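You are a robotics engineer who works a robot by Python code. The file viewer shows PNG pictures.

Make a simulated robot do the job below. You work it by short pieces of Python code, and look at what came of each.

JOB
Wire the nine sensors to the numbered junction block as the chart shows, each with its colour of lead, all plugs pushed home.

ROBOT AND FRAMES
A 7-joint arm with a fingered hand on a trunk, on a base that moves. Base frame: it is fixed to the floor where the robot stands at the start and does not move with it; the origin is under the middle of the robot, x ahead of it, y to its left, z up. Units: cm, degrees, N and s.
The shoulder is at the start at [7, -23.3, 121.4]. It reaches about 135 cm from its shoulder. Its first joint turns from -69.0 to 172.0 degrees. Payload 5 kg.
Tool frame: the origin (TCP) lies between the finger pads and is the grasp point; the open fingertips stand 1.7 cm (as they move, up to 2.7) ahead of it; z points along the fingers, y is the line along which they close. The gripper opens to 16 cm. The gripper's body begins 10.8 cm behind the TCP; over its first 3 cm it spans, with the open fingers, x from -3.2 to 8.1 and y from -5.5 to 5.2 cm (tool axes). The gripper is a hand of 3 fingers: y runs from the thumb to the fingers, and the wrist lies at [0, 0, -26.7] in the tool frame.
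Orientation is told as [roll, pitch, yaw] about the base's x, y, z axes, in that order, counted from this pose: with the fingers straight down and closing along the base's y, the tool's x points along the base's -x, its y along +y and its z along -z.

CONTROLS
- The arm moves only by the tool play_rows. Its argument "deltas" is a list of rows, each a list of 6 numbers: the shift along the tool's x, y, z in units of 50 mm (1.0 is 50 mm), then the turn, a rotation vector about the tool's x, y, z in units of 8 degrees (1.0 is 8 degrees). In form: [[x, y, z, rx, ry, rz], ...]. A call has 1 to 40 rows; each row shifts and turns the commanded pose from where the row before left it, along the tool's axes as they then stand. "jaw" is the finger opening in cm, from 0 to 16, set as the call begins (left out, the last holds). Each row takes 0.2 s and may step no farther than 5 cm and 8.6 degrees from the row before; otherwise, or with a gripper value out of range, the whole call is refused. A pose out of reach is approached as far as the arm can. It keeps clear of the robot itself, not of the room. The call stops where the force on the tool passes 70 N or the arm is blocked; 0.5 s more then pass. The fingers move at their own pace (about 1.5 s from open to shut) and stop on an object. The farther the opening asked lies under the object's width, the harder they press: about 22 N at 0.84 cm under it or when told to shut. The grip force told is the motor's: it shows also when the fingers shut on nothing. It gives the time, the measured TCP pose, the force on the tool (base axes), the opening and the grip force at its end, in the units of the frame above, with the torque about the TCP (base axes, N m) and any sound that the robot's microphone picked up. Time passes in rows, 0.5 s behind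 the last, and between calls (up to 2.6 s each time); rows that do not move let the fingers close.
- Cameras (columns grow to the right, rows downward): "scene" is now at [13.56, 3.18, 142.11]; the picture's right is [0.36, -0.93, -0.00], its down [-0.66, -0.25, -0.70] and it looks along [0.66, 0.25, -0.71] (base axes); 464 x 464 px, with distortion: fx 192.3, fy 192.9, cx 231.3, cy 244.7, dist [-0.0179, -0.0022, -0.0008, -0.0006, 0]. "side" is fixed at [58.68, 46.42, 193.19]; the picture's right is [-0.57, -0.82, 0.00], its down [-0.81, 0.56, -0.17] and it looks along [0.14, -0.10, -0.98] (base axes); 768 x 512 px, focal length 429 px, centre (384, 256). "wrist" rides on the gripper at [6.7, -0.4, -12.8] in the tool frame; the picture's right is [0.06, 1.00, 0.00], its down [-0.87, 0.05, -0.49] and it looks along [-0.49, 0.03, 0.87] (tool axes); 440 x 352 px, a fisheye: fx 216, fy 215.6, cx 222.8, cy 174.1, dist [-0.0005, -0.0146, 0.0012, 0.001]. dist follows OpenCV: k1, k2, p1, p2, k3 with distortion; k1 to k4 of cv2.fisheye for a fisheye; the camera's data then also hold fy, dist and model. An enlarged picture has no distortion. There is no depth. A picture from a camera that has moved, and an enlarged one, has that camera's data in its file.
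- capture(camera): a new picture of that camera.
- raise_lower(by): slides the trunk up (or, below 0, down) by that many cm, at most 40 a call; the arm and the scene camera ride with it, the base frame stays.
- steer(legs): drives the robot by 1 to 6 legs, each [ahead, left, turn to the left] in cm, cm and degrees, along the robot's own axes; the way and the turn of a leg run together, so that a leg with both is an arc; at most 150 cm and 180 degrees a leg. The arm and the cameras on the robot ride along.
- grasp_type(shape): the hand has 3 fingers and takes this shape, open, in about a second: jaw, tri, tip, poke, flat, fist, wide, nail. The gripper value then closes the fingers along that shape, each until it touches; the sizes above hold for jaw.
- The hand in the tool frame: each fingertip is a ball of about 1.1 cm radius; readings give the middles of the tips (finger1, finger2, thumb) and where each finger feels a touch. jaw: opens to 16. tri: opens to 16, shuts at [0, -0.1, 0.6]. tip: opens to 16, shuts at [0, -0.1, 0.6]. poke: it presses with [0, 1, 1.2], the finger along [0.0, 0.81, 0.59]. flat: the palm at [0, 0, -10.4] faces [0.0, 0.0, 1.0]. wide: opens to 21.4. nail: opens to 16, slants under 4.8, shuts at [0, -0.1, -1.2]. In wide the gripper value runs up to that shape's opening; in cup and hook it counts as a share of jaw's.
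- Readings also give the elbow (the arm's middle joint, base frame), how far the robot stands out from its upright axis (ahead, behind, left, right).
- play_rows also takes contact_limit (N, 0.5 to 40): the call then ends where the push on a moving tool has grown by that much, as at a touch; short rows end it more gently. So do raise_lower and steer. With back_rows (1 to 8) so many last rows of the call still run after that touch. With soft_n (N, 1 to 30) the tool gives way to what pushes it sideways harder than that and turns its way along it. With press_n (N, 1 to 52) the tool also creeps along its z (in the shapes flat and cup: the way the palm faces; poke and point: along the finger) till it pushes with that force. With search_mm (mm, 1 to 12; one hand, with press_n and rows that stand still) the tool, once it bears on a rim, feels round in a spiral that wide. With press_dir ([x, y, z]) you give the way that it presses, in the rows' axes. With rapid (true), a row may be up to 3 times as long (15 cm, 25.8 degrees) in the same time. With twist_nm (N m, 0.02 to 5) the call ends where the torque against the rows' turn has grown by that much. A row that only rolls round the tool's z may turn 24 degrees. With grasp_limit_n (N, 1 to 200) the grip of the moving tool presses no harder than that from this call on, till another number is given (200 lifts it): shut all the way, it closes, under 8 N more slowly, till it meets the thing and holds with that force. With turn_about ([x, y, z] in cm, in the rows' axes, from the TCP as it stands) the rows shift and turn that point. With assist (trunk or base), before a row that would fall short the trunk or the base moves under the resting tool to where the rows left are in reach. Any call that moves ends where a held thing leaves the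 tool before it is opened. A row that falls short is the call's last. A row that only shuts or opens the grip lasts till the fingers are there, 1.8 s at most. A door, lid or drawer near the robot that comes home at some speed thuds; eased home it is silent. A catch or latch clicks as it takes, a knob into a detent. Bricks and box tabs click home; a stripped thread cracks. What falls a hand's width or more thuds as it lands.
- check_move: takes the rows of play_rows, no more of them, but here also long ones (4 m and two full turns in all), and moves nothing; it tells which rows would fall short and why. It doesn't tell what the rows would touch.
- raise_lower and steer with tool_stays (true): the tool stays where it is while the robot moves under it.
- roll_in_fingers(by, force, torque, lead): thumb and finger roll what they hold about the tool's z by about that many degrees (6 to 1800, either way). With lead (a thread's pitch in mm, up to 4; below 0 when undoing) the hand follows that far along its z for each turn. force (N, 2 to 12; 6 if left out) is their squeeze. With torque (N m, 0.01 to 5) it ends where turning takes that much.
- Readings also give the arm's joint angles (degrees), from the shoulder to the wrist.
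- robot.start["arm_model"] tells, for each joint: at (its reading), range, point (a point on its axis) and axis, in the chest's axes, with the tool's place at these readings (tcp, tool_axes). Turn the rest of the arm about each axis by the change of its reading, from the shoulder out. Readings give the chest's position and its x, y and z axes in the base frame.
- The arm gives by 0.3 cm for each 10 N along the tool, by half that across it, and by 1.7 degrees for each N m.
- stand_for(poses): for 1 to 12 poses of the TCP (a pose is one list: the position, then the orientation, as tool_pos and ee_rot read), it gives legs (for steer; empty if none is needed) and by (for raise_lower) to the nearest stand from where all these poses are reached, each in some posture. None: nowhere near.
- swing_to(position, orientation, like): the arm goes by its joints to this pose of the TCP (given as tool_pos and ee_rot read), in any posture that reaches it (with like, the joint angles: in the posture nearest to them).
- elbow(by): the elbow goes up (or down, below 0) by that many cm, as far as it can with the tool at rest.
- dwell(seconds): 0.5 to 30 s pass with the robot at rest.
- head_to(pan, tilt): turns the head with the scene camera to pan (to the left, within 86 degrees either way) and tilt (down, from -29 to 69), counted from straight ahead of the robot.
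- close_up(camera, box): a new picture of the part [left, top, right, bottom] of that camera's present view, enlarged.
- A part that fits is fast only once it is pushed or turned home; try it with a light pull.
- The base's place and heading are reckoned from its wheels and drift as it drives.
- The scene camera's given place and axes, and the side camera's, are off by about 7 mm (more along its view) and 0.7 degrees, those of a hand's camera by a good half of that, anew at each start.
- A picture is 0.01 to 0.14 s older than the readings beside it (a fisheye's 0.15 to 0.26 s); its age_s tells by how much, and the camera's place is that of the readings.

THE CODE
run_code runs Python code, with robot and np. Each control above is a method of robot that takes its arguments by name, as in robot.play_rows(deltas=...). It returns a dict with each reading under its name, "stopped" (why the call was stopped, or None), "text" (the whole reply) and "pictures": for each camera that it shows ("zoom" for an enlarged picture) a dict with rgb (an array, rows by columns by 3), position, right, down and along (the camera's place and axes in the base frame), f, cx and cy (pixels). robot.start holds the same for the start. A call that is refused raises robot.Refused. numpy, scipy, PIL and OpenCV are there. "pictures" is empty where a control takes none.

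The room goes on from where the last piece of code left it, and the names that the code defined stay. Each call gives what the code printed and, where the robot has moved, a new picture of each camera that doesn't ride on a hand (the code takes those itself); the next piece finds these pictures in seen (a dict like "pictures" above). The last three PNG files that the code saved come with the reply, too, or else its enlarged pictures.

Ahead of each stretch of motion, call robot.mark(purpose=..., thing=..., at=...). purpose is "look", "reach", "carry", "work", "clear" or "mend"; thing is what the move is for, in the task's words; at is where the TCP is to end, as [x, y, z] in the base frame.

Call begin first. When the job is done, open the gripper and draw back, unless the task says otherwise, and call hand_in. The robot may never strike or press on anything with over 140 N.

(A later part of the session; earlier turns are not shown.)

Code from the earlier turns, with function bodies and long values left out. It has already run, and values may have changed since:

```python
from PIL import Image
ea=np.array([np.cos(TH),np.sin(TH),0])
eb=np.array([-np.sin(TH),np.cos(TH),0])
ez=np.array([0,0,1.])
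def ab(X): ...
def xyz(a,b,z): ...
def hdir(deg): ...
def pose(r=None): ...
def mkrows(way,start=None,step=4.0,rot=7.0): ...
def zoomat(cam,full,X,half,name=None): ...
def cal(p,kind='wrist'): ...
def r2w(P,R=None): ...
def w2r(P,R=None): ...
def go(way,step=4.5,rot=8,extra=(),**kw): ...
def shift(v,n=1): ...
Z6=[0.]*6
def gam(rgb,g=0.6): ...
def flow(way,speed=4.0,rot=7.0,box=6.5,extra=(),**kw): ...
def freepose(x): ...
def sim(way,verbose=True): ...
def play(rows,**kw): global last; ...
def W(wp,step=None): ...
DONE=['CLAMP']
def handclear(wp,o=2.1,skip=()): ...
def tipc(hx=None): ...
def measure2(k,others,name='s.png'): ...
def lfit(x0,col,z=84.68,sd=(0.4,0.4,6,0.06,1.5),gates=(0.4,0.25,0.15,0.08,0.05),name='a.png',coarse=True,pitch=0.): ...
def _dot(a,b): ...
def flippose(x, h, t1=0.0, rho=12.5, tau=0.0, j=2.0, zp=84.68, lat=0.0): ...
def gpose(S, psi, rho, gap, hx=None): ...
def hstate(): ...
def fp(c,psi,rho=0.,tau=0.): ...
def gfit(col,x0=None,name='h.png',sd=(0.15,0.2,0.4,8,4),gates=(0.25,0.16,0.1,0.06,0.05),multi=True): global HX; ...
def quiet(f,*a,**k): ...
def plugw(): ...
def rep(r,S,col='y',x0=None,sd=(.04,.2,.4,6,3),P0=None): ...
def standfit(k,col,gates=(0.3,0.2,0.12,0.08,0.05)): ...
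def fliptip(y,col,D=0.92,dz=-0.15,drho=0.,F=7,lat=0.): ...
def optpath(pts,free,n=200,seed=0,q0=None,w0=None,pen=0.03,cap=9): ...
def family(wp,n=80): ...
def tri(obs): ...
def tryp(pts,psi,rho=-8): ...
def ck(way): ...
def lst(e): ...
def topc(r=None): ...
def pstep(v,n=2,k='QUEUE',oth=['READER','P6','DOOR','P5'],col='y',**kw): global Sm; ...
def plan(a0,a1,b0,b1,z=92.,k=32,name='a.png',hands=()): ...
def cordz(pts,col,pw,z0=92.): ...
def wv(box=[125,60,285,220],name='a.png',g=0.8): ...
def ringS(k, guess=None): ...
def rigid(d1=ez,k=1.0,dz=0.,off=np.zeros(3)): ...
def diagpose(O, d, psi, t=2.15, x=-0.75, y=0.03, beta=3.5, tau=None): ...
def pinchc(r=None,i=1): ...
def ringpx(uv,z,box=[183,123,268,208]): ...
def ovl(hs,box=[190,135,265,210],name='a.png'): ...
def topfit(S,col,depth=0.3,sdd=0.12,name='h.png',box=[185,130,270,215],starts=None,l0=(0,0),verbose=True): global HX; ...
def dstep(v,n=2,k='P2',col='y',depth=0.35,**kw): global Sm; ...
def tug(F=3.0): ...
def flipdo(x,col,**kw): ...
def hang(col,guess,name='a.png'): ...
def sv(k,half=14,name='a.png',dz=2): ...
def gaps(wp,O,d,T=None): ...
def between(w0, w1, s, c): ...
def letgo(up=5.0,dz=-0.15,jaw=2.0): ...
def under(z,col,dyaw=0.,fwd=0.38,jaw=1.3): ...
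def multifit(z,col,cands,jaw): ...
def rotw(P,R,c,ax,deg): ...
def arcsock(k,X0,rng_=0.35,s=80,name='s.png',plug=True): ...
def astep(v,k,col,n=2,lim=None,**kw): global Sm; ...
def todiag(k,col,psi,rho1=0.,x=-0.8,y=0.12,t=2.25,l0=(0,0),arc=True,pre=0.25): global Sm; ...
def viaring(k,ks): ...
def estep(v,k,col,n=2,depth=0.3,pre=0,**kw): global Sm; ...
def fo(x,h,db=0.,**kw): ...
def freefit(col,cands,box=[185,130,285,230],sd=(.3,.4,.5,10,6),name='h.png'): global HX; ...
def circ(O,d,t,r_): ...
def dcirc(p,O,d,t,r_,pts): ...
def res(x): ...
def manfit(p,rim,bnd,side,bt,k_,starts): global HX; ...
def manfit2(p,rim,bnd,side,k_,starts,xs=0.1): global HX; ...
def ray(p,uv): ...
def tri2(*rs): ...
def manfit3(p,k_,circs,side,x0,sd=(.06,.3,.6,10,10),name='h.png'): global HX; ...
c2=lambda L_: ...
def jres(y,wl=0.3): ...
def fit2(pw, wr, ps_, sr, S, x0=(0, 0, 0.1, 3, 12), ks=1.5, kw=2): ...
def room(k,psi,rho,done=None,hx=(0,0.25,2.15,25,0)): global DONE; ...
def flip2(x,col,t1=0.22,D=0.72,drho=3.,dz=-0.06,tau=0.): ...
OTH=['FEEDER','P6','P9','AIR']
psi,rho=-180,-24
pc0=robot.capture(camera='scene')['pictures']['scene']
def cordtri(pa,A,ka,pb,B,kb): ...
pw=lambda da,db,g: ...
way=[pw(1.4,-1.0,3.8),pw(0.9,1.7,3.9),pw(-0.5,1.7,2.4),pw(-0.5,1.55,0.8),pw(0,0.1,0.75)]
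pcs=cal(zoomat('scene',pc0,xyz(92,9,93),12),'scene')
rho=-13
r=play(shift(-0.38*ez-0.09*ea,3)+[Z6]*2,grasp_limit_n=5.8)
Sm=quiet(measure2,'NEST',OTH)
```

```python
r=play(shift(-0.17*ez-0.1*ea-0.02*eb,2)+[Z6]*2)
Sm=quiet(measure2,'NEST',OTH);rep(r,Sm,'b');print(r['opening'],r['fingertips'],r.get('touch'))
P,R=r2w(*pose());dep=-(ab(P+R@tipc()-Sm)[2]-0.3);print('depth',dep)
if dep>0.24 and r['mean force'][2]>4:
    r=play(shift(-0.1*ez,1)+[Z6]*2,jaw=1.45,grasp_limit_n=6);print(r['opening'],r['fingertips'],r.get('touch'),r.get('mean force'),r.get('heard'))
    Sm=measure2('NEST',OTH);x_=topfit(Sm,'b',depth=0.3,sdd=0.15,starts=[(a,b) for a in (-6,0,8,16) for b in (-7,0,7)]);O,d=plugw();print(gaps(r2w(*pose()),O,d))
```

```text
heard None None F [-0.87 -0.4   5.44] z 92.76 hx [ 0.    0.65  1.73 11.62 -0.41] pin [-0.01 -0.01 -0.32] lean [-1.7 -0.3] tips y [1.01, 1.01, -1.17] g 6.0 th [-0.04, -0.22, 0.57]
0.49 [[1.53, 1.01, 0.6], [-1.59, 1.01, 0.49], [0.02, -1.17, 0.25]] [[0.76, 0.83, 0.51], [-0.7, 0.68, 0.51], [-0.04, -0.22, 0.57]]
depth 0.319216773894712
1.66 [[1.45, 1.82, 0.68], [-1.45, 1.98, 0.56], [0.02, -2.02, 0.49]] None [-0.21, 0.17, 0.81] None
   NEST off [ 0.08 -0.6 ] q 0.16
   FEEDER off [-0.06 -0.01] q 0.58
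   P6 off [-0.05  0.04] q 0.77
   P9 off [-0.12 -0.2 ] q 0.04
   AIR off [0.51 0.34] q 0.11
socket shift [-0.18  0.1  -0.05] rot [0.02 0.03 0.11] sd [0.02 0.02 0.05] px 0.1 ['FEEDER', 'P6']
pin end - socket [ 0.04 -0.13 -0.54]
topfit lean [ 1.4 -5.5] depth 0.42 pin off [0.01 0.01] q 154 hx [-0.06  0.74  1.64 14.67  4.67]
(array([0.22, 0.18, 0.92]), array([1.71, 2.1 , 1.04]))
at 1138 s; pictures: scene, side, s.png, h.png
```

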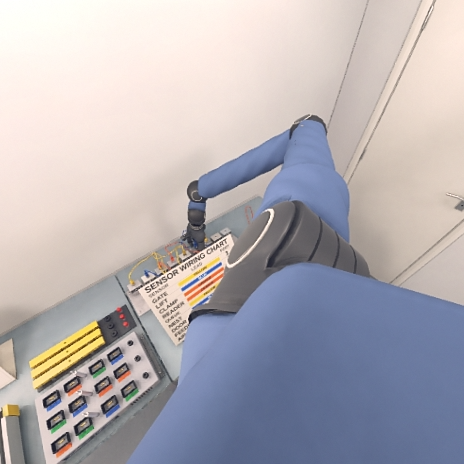

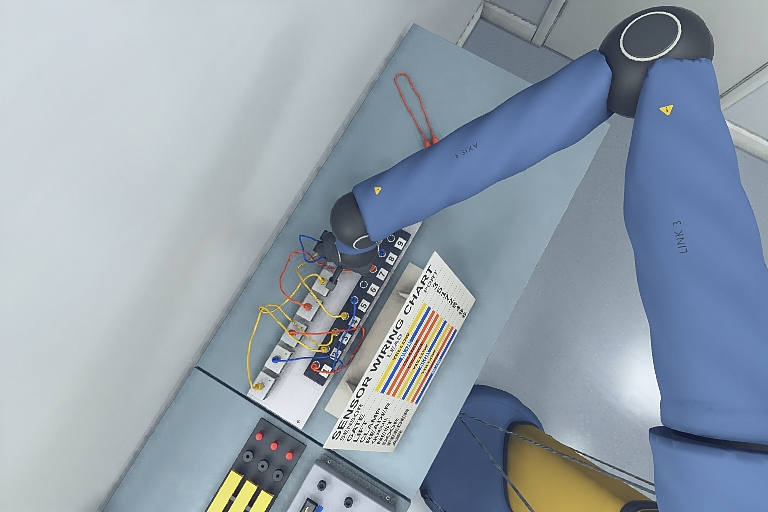

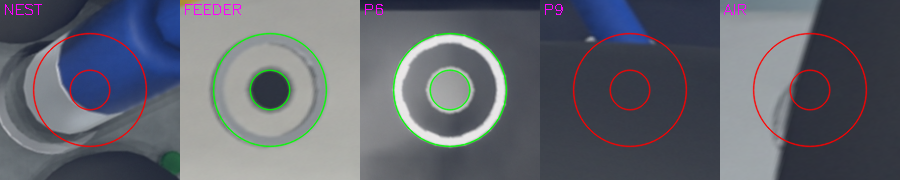

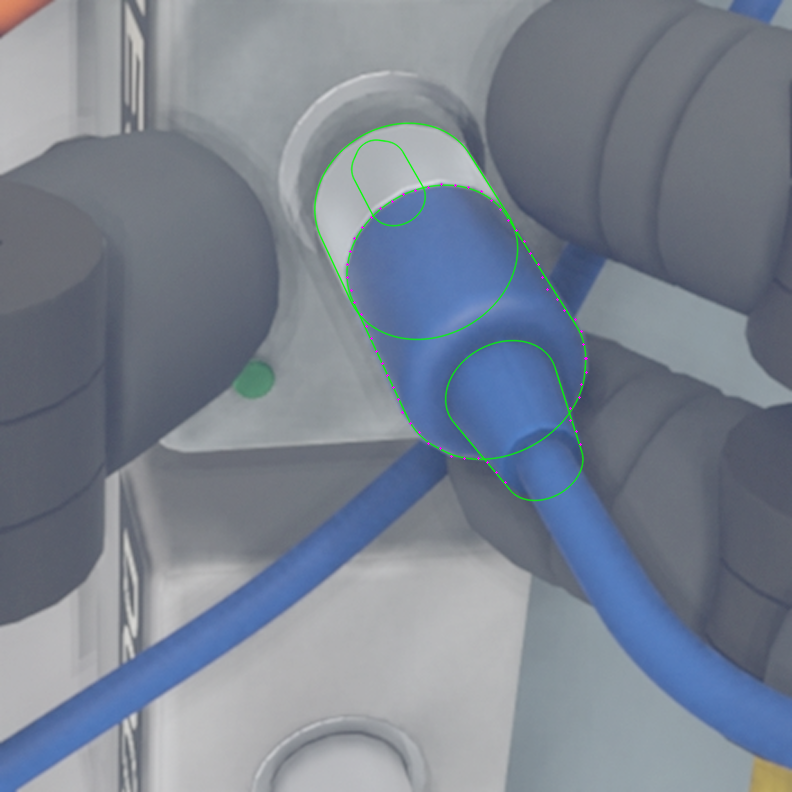

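```python
OTH=['FEEDER','P6','AIR']
x_=todiag('NEST','b',-180,arc=False,l0=(1,-5),y=0.05,t=2.2)
```

```text
gaps [0.15, 0.15, 0.18, 0.23, 0.31, 0.4] sens 1.6 block 5.9 wall 13.3 table 7.7 plug 3.4 QUEUE
    [91.  9. 93.] [ 37.  82. -59. 105. -72. -12. 137.] m 12 chart 11.3 wall 12.8
t 1139.2 stopped: None
  tool_pos [79.02, 45.47, 93.22] | ee_rot [-0.1, 0.0, -65.2] | ft_force [-0.7, -0.1, -0.1] | torque [0.0, -0.01, 0.0] | opening 1.47 | grip_force 0.0 | fingertips [[1.45, 1.83, 0.71], [-1.52, 1.82, 0.61], [0.02, -2.02, 0.49]] | joint angles [41.2, 82.4, -62.7, 105.5, -71.1, -11.3, 137.4] | elbow [66.82, 7.52, 143.93]
  * joints allow a turn about the tool's z of [30.0, -310.0]
   pinch ab [90.89  8.27 92.69] psi 65.4 tilt -0.0 roll -2.8 elbow ab [ 64. -20. 144.] chart 13.8 wall 12.9
topfit lean [ 1. -5.] depth 0.42 pin off [ 0.01 -0.  ] q 131 hx [-0.8   0.03  2.28  0.89  5.01]
(array([1.24, 0.29, 0.44]), array([2.  , 2.36, 2.28])) None
at 1139 s; pictures: scene, side, s.png, h.png
```

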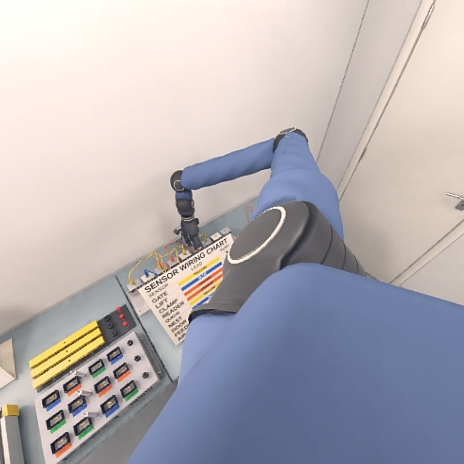

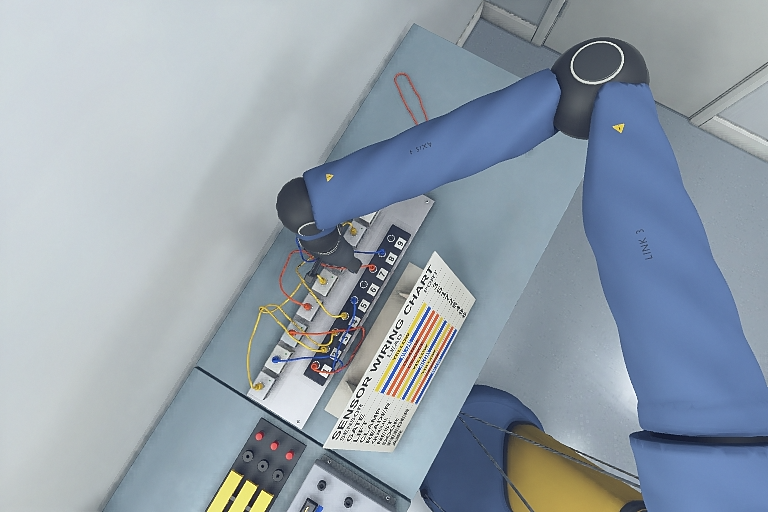

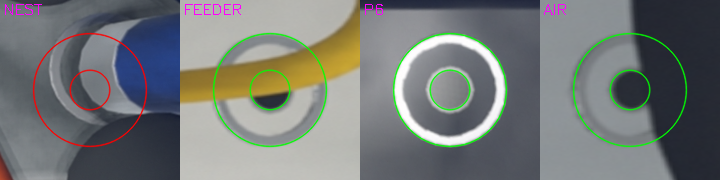

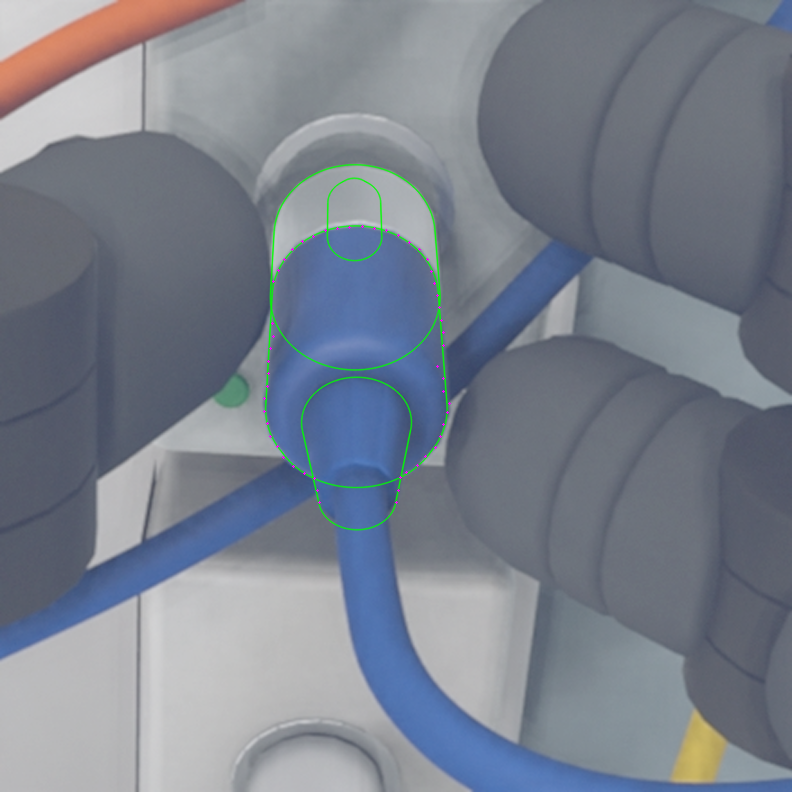

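```python
P,R=pose();r=play(shift(R@np.array([0.0,-0.2,0.05]),1)+[Z6]*4,jaw=0,grasp_limit_n=6);print(r['opening'],r['grip_force'],r['fingertips'],r.get('touch'),ab(np.array(r['mean force'])))
Sm=quiet(measure2,'NEST',OTH);x_=topfit(Sm,'b',depth=0.4,sdd=0.15)
```

```text
0.4 6.4 [[1.53, 0.38, 0.43], [-1.52, 1.48, 0.66], [0.09, -1.45, 0.38]] [None, [-1.15, 0.81, 0.58], [-0.35, -0.44, 0.49]] [0.32 0.03 1.02]
topfit lean [-0.6 -4.7] depth 0.45 pin off [-0.01 -0.01] q 96 hx [-0.83  0.14  2.14 -0.66  4.84]
at 1141 s; pictures: scene, side, s.png, h.png
```

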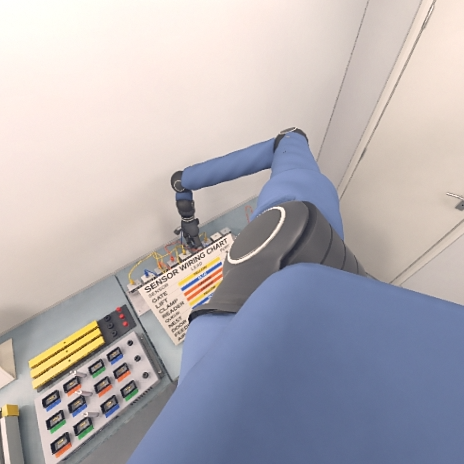

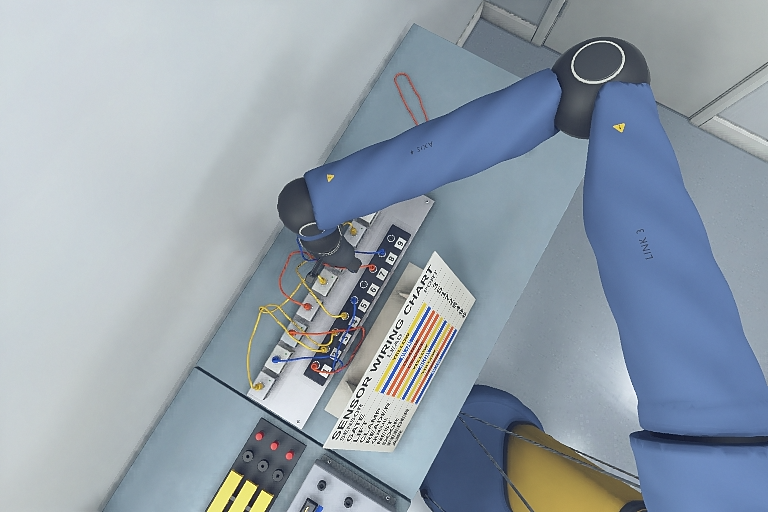

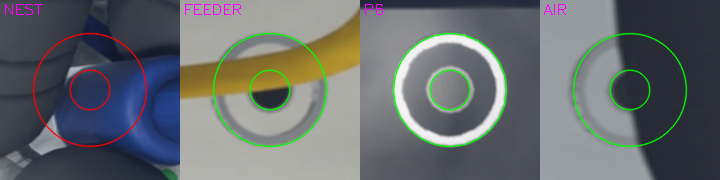

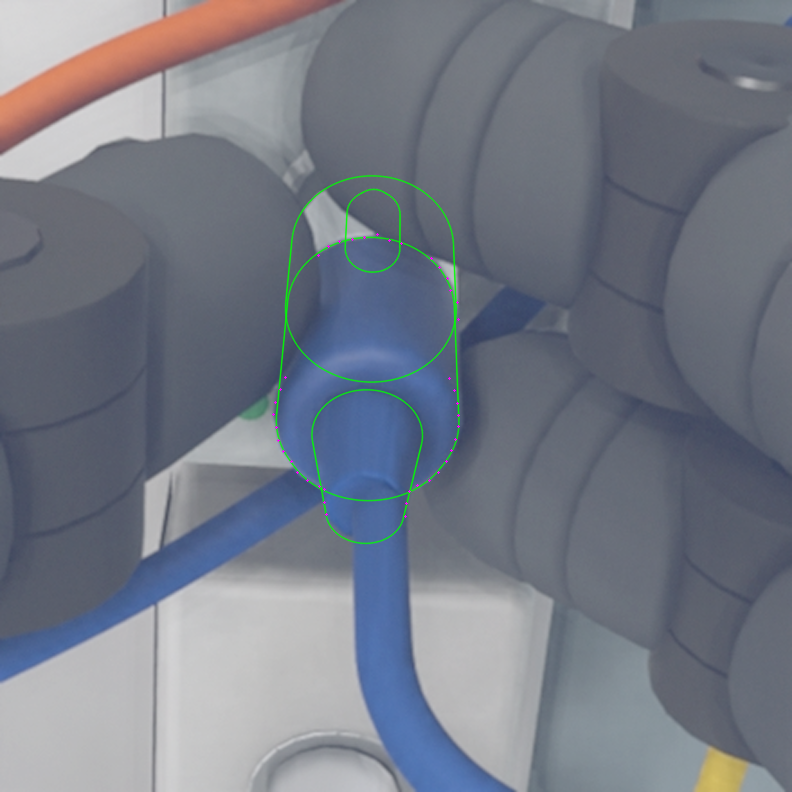

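```python
P,R=r2w(*pose());w=rigid(k=0.85,off=R@np.array([0,-0.16,0]));print(np.round(sim([w],False),1),handclear(w,0.5))
r=play(mkrows([W(w,0.2)],rot=2)+[Z6]*1,jaw=0,grasp_limit_n=16);print(r['opening'],r['grip_force'],r['fingertips'],r.get('touch'),ab(np.array(r['ft_force'])),r.get('heard'))
Sm=quiet(measure2,'NEST',OTH);x_=topfit(Sm,'b',depth=0.38,sdd=0.15)
if np.hypot(*x_[3:])<4: x_=dstep(-0.75*ez-0.04*ea,4,k='NEST',col='b',depth=0.5,jaw=0)
```

```text
[ 7.7 13.8 12.3  0. ] sens 1.4 block 6.0 wall 13.7 table 7.4 plug 3.0 QUEUE
0.24 6.8 [[1.48, 0.13, 0.32], [-1.52, 1.64, 0.66], [0.01, -1.3, 0.38]] [None, [-1.03, 0.77, 0.75], [-0.31, -0.44, 0.46]] [ 1.03 -1.58  2.5 ] None
topfit lean [1.5 0.6] depth 0.36 pin off [-0.   -0.03] q 72 hx [-0.8   0.27  2.04  0.97  3.53]
heard None None F [ 0.68 -1.64 11.02] down 0.25 z 92.71 [None, [-1.07, 0.91, 0.56], [-0.2, -0.36, 0.34]] [-0.14, 1.64, -1.16] 16.1
topfit lean [2.9 1.4] depth 0.50 pin off [ 0.01 -0.03] q 68 hx [-0.79  0.34  1.85  2.4   2.93]
at 1143 s; pictures: scene, side, s.png, h.png
```

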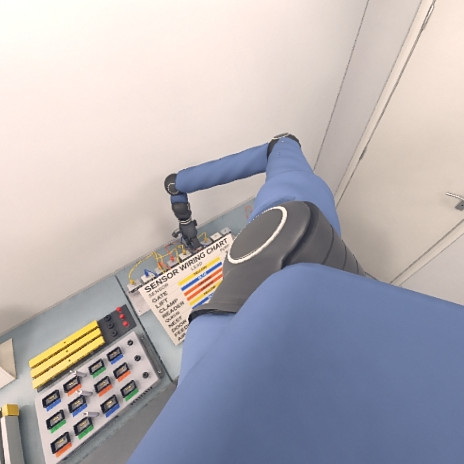

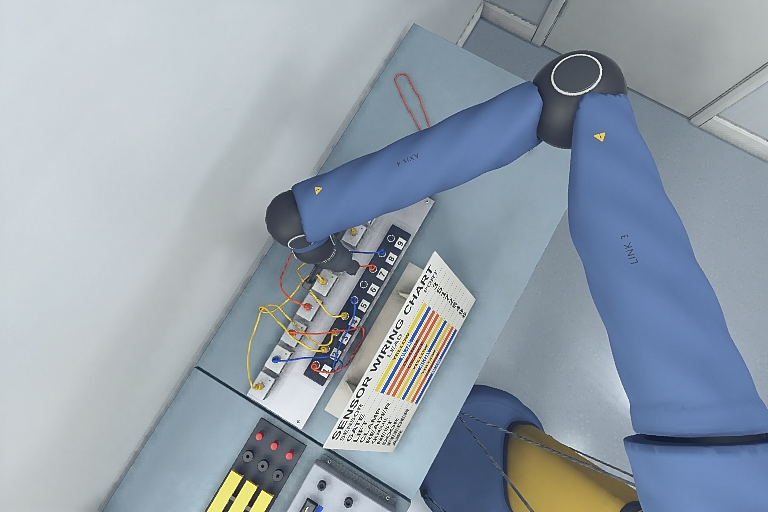

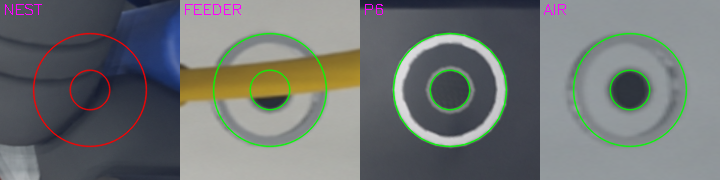

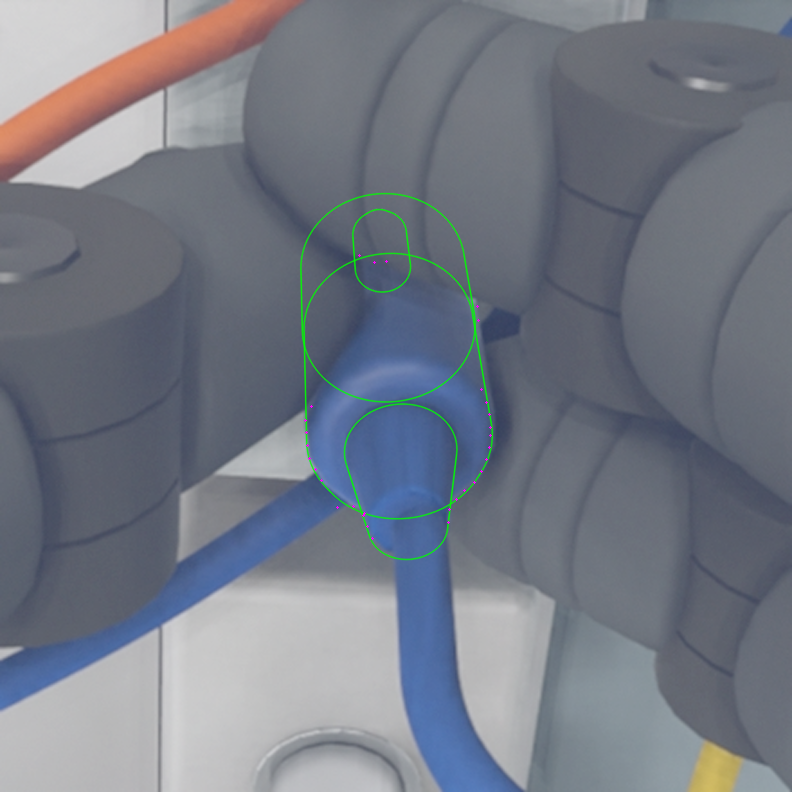

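```python
x_=dstep(-0.48*ez-0.03*ea-0.07*eb,3,k='NEST',col='b',depth=0.75)
```

```text
heard snap None F [ 0.95 -1.48 13.63] down 0.44 z 92.27 [None, [-1.16, 0.94, 0.59], [-0.22, -0.41, 0.47]] [-0.14, 1.64, -1.16] 15.8
topfit lean [2.8 2.3] depth 0.73 pin off [-0.01 -0.06] q 71 hx [-0.74  0.35  1.65  2.43  1.96]
at 1144 s; pictures: scene, side, s.png, h.png
```

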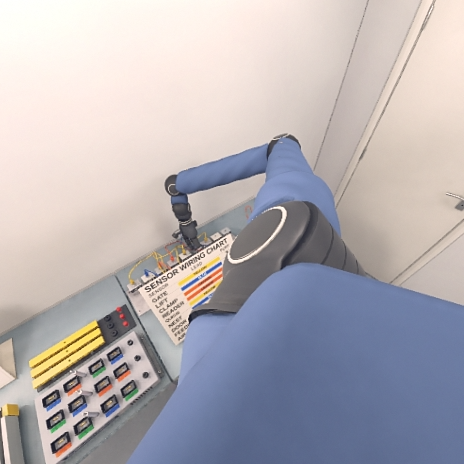

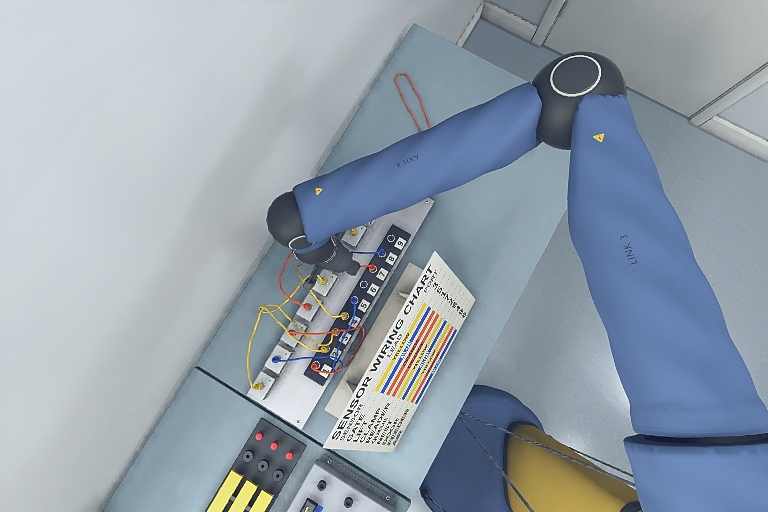

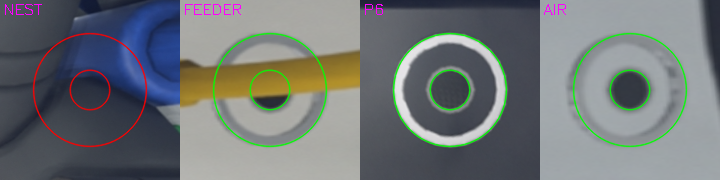

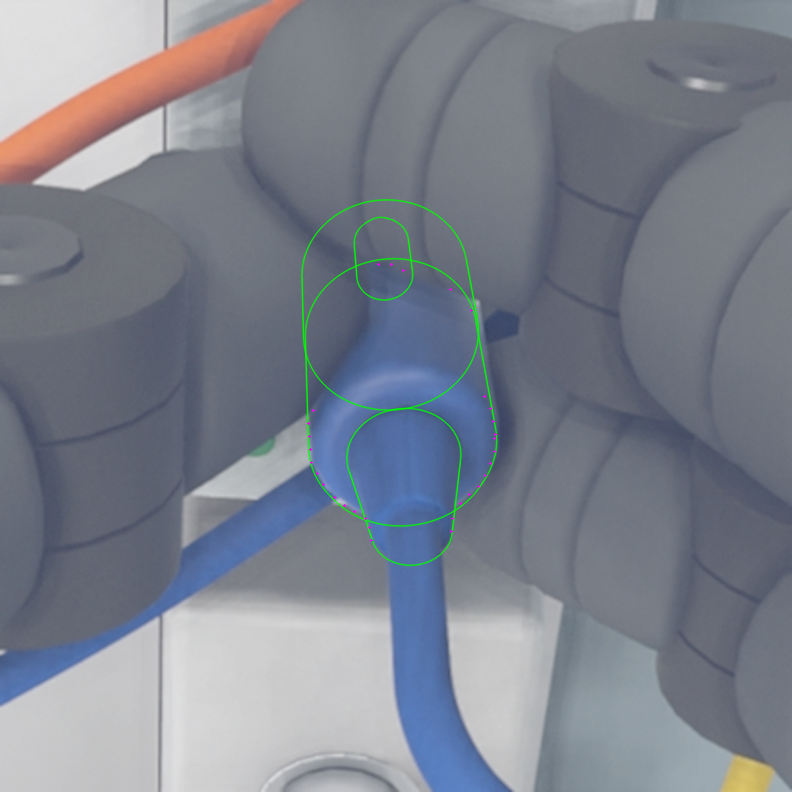

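```python
r=play(shift(1.15*ez,4)+[Z6]*2);F=ab(np.array(r['mean force']));print(r.get('heard'),F,r2w(*pose())[0][2],r.get('touch'),r['grip_force'])
Sm=quiet(measure2,'NEST',OTH);x_=topfit(Sm,'b',depth=0.6,sdd=0.3)
plan(58,110,-52,-10,84.7,18,'a.png')
```

```text
None [ 0.51 -0.4  -0.06] 93.01 [None, [-1.16, 0.87, 0.77], [-0.21, -0.41, 0.4]] 7.2
topfit lean [ 1.4 -0.5] depth 0.99 pin off [-0.01 -0.  ] q 56 hx [-0.85  0.36  2.46  0.93  4.65]
at 1146 s; pictures: scene, side, s.png, h.png, a.png
```

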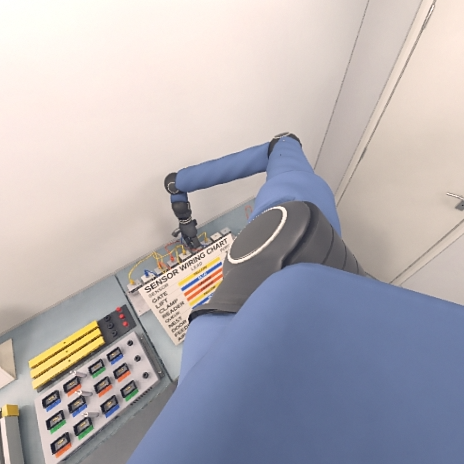

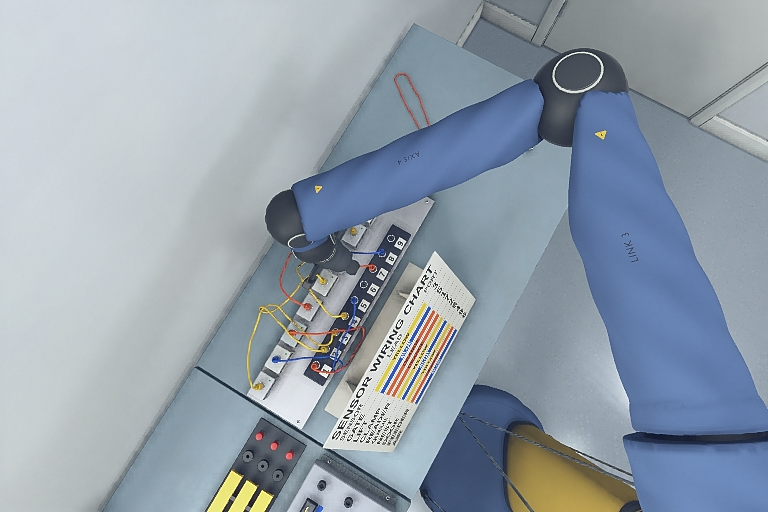

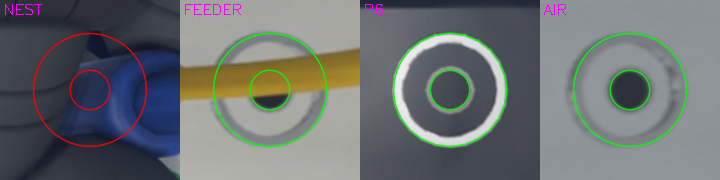

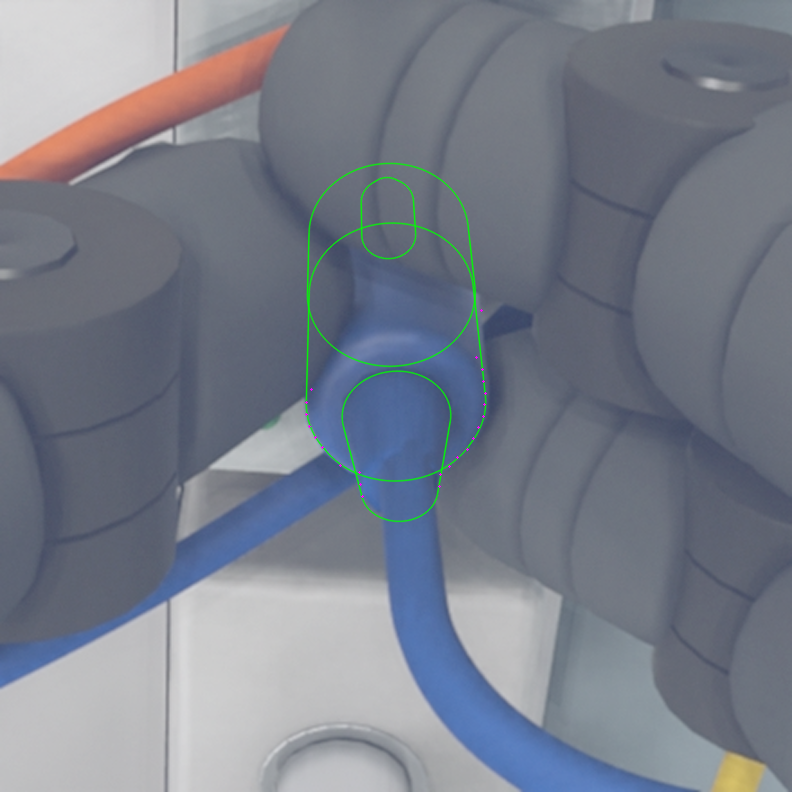

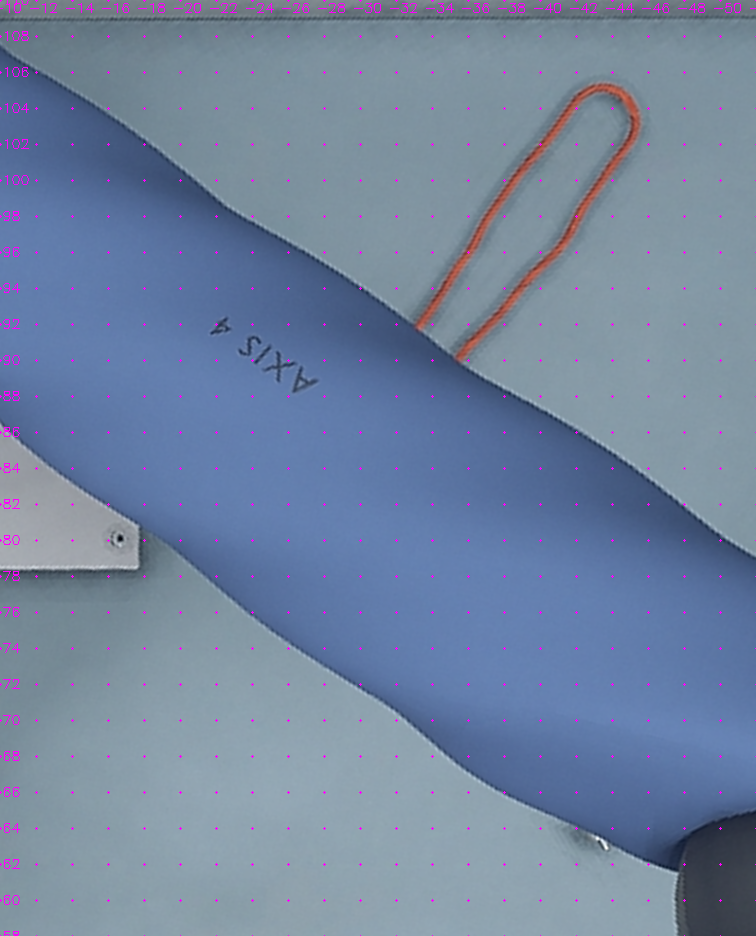

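```python
DONE.append('NEST');robot.mark(purpose='clear',thing="blue plug in NEST",at=[float(v) for v in pose()[0]+11*ez])
P,R=r2w(*pose());way=[(P+4*ez,R),fp((90.8,8.6,103.5),-180,-6)];print(sim(way))
letgo(up=4,dz=0.);r=go([W(way[1])],step=3.5)
Image.fromarray(standfit('NEST','b')).save('a.png')
p=robot.capture(camera='wrist')['pictures']['wrist'];Image.fromarray(gam(p['rgb'],0.7)).resize((880,704),Image.LANCZOS).save('c.png')
plan(58,110,-52,14,84.7,14,'b.png')
```

```text
[91.  9. 97.] [ 44.  81. -61. 107. -80. -13. 141.] m 4 chart 13.8 wall 12.4
    [ 91.   9. 104.] [ 45.  89. -59. 116. -74. -11. 142.] m 7 chart 12.9 wall 14.7
(3.866535982476168, 12.889223620533063, 12.365662427549879, 0.00513675178320104)
let go None [-0.01  0.22 -0.1 ] None None
t 1149.5 stopped: None
  tool_pos [78.89, 44.66, 103.91] | ee_rot [5.9, 0.2, -65.3] | ft_force [0.8, 0.7, 0.1] | torque [0.02, 0.03, 0.0] | opening 2.03 | grip_force 0.1 | fingertips [[1.42, 1.97, 0.62], [-1.51, 2.01, 0.62], [-0.03, -2.21, 0.48]] | joint angles [43.7, 90.0, -57.9, 115.6, -73.4, -11.0, 142.1] | elbow [64.65, 3.16, 150.07]
  * joints allow a turn about the tool's z of [30.0, -310.0]
   pinch ab [ 90.49   7.59 103.37] psi 65.3 tilt 2.6 roll 2.6 elbow ab [ 60. -23. 150.] chart 12.6 wall 17.2
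NEST ring q 0.20 face off [0.03 0.12 0.02] lean [ 1.42 -1.06] q 136
at 1149 s; pictures: scene, side, a.png, c.png, b.png
```

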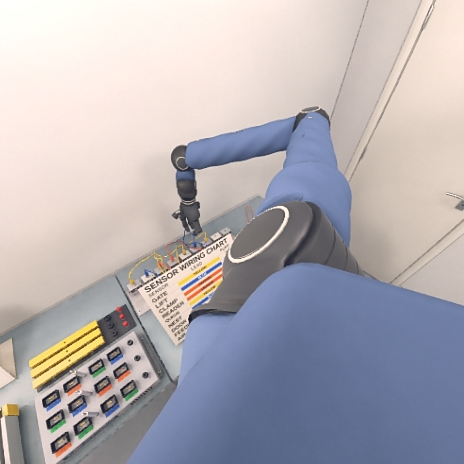

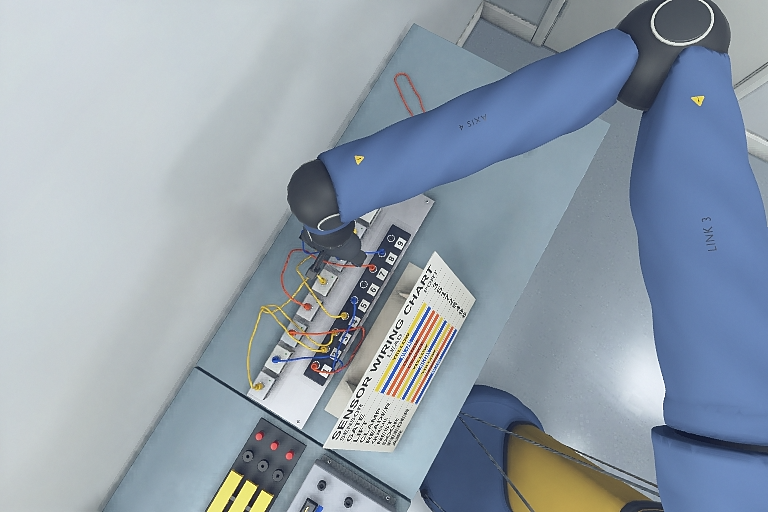

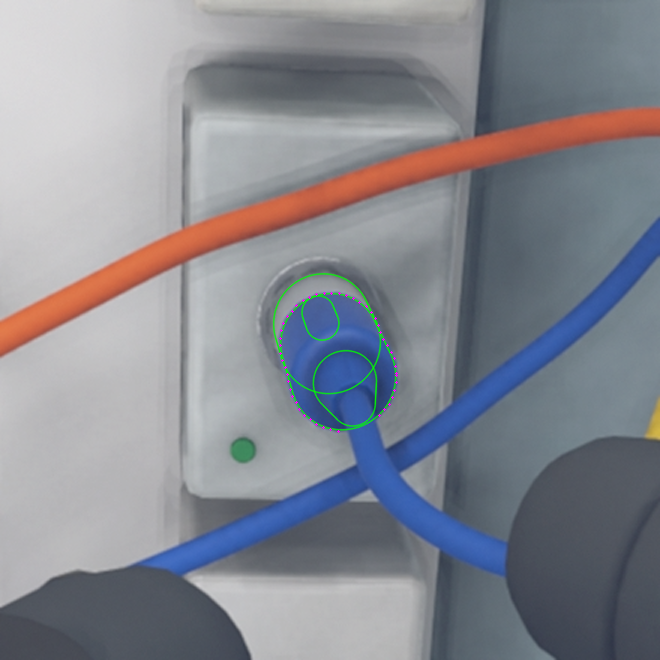

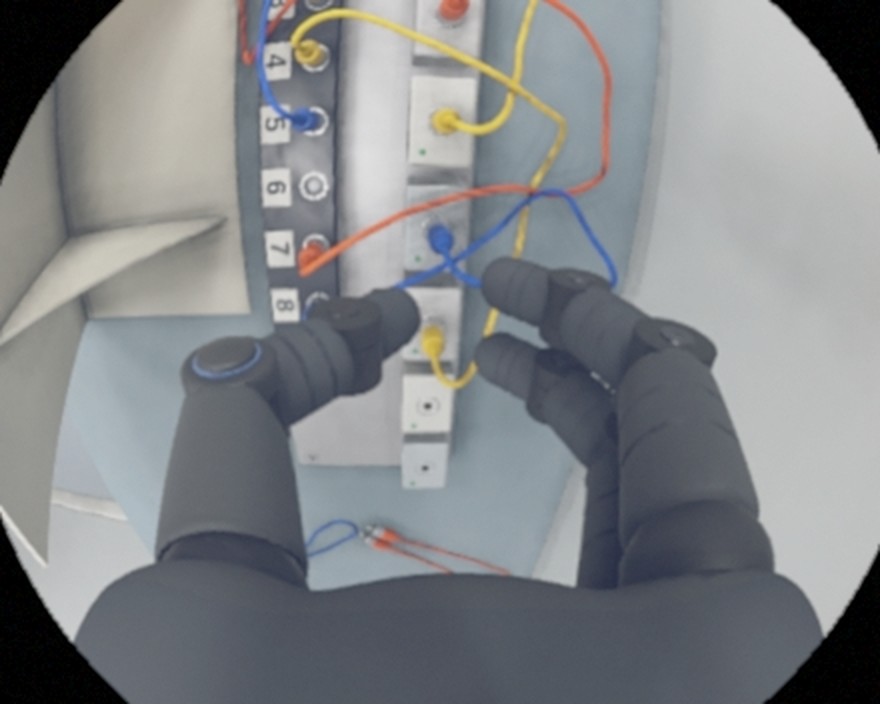

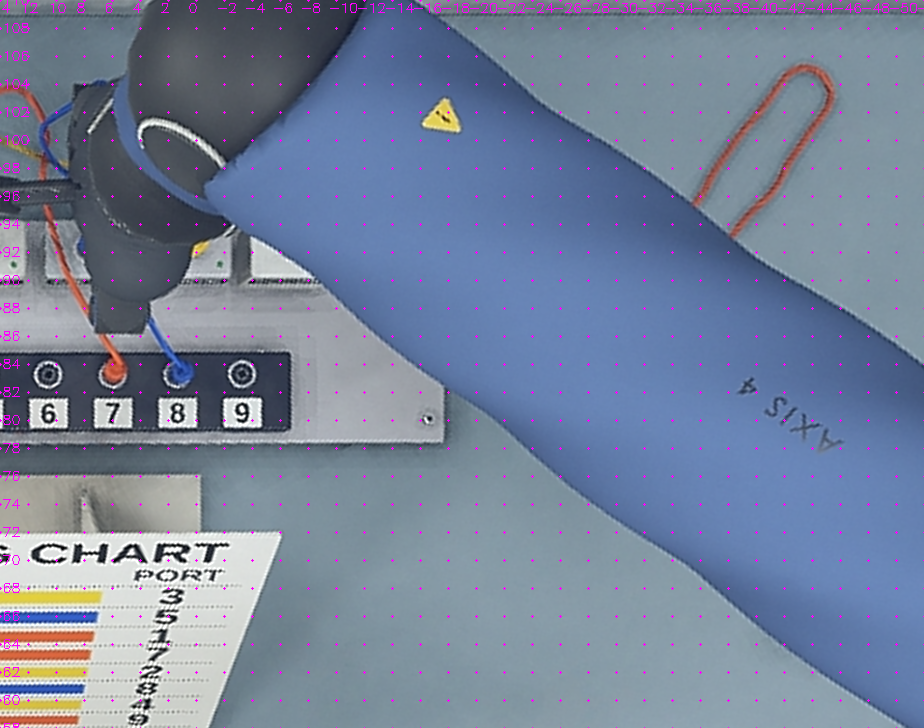

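```python
x=np.array([86,-29,143-360,84.7,0.])
way=[fp((91,-4,104),-190,-3),fp((89,-22,98),-210,6),flippose(x,4.5,rho=11)]
print(sim(way+[flippose(x,0,rho=14)]))
robot.mark(purpose='reach',thing="last orange lead's plug",at=[float(v) for v in w2r(*flippose(x,0,rho=11))[0]])
r=flow([W(w) for w in way],speed=4,rot=7,box=3,jaw=2.0,grasp_limit_n=20)
wv([150,60,330,240],'b.png',0.75)
p=robot.capture(camera='wrist')['pictures']['wrist'];Image.fromarray(gam(p['rgb'],0.7)).resize((880,704),Image.LANCZOS).save('c.png')
```

```text
[ 91.  -4. 105.] [ 42.  98. -61. 108. -69.  -3. 140.] m 12 chart 13.2 wall 16.1
    [ 89. -22.  99.] [ 37. 100. -70.  87. -62.  13. 139.] m 17 chart 14.7 wall 13.9
    [ 88. -30.  91.] [ 34.  93. -75.  70. -60.  24. 134.] m 23 chart 25.6 wall 12.6
    [ 88. -30.  86.] [ 33.  88. -76.  62. -61.  26. 130.] m 23 chart 29.5 wall 10.9
(12.15527408728588, 13.196229516304705, 10.896372458874936, 0.0043085974794685455)
rows 14
t 1152.7 stopped: None
  tool_pos [92.82, 8.69, 91.19] | ee_rot [-11.0, -0.2, -101.8] | ft_force [0.0, 0.1, -0.5] | torque [-0.03, 0.01, 0.0] | opening 2.03 | grip_force 0.0 | fingertips [[1.42, 1.97, 0.62], [-1.51, 2.01, 0.62], [-0.03, -2.21, 0.48]] | joint angles [31.1, 93.7, -72.5, 70.1, -59.4, 23.4, 134.2] | elbow [63.23, 0.75, 151.76]
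  * joints allow a turn about the tool's z of [40.0, -300.0]
   pinch ab [ 87.45 -30.64  90.69] psi 28.2 tilt -5.0 roll -12.6 elbow ab [ 58. -25. 152.] chart 31.3 wall 12.6
at 1153 s; pictures: scene, side, b.png, c.png
```

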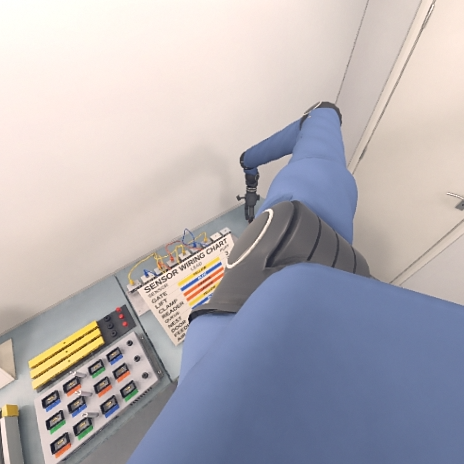

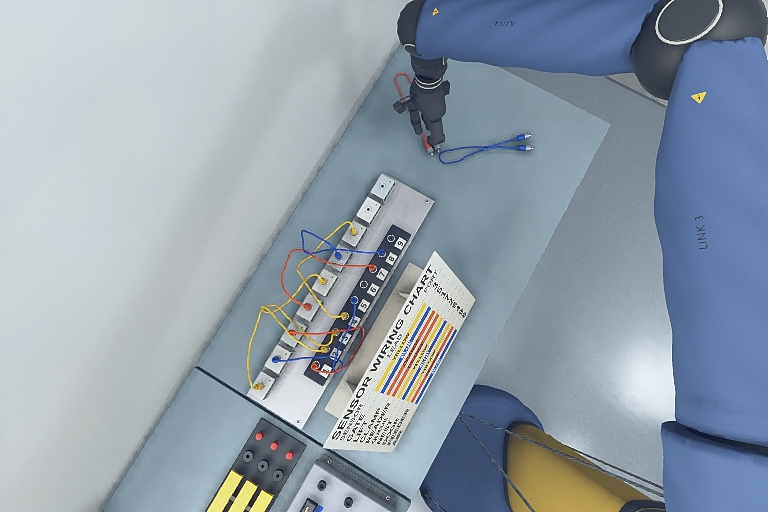

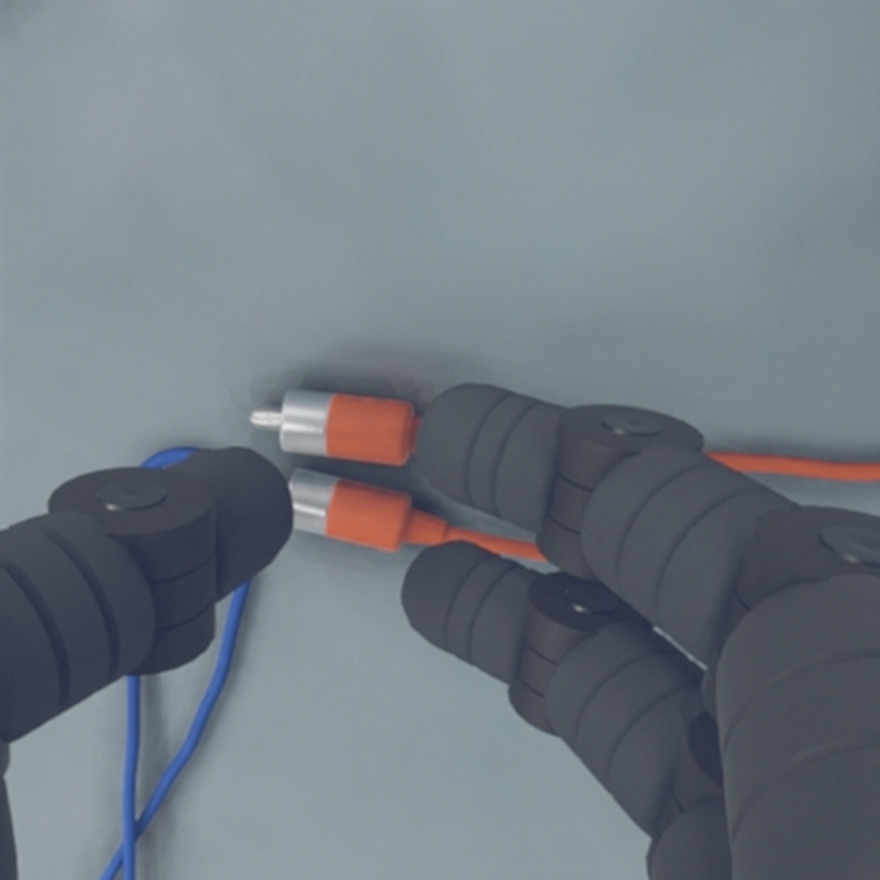

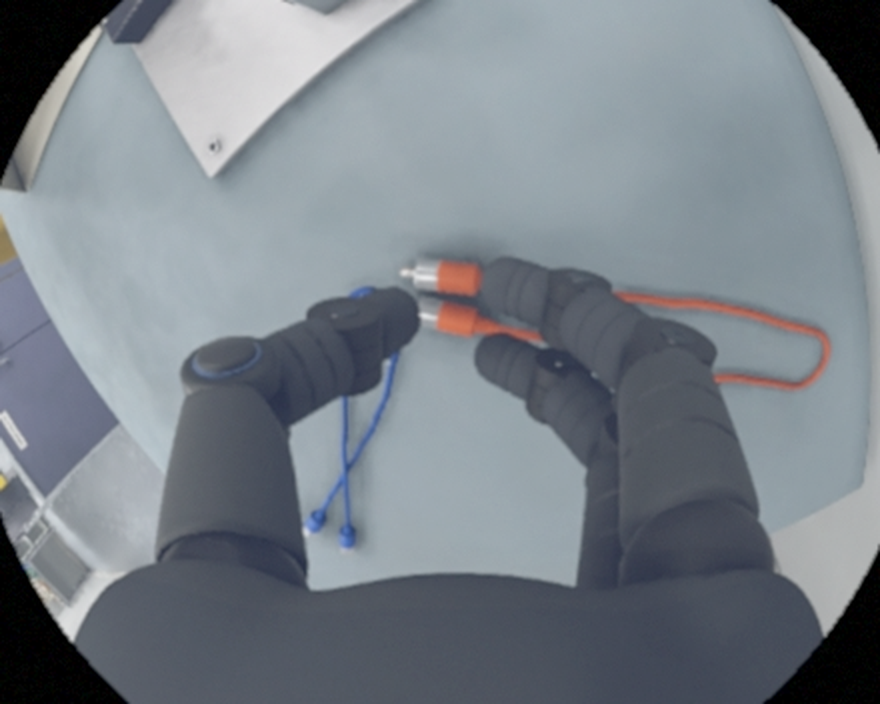

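```python
x1=lfit([86,-29,-217],'o',z=84.7,sd=(.5,.5,6,.1,.3),name='a.png');x2=lfit([84.8,-30.7,-224],'o',z=84.7,sd=(.5,.5,6,.1,.3),name='b.png')
O1,d1=freepose(x1);O2,d2=freepose(x2);l=hdir(x1[2]-90)
for t in (0,3,4,6): print(t,[(round((O2+t*d2-O1)@d1,2),round((O2+t*d2-O1)@l,2))])
```

```text
lfit [  85.56  -29.01 -215.82   84.71    0.12] n 162 q 153 rms 0.007
lfit [  84.47  -30.72 -222.73   84.7     0.2 ] n 212 q 185 rms 0.009
0 [(0.12, -2.02)]
3 [(3.1, -2.38)]
4 [(4.09, -2.5)]
6 [(6.07, -2.74)]
at 1153 s; pictures: a.png, b.png
```

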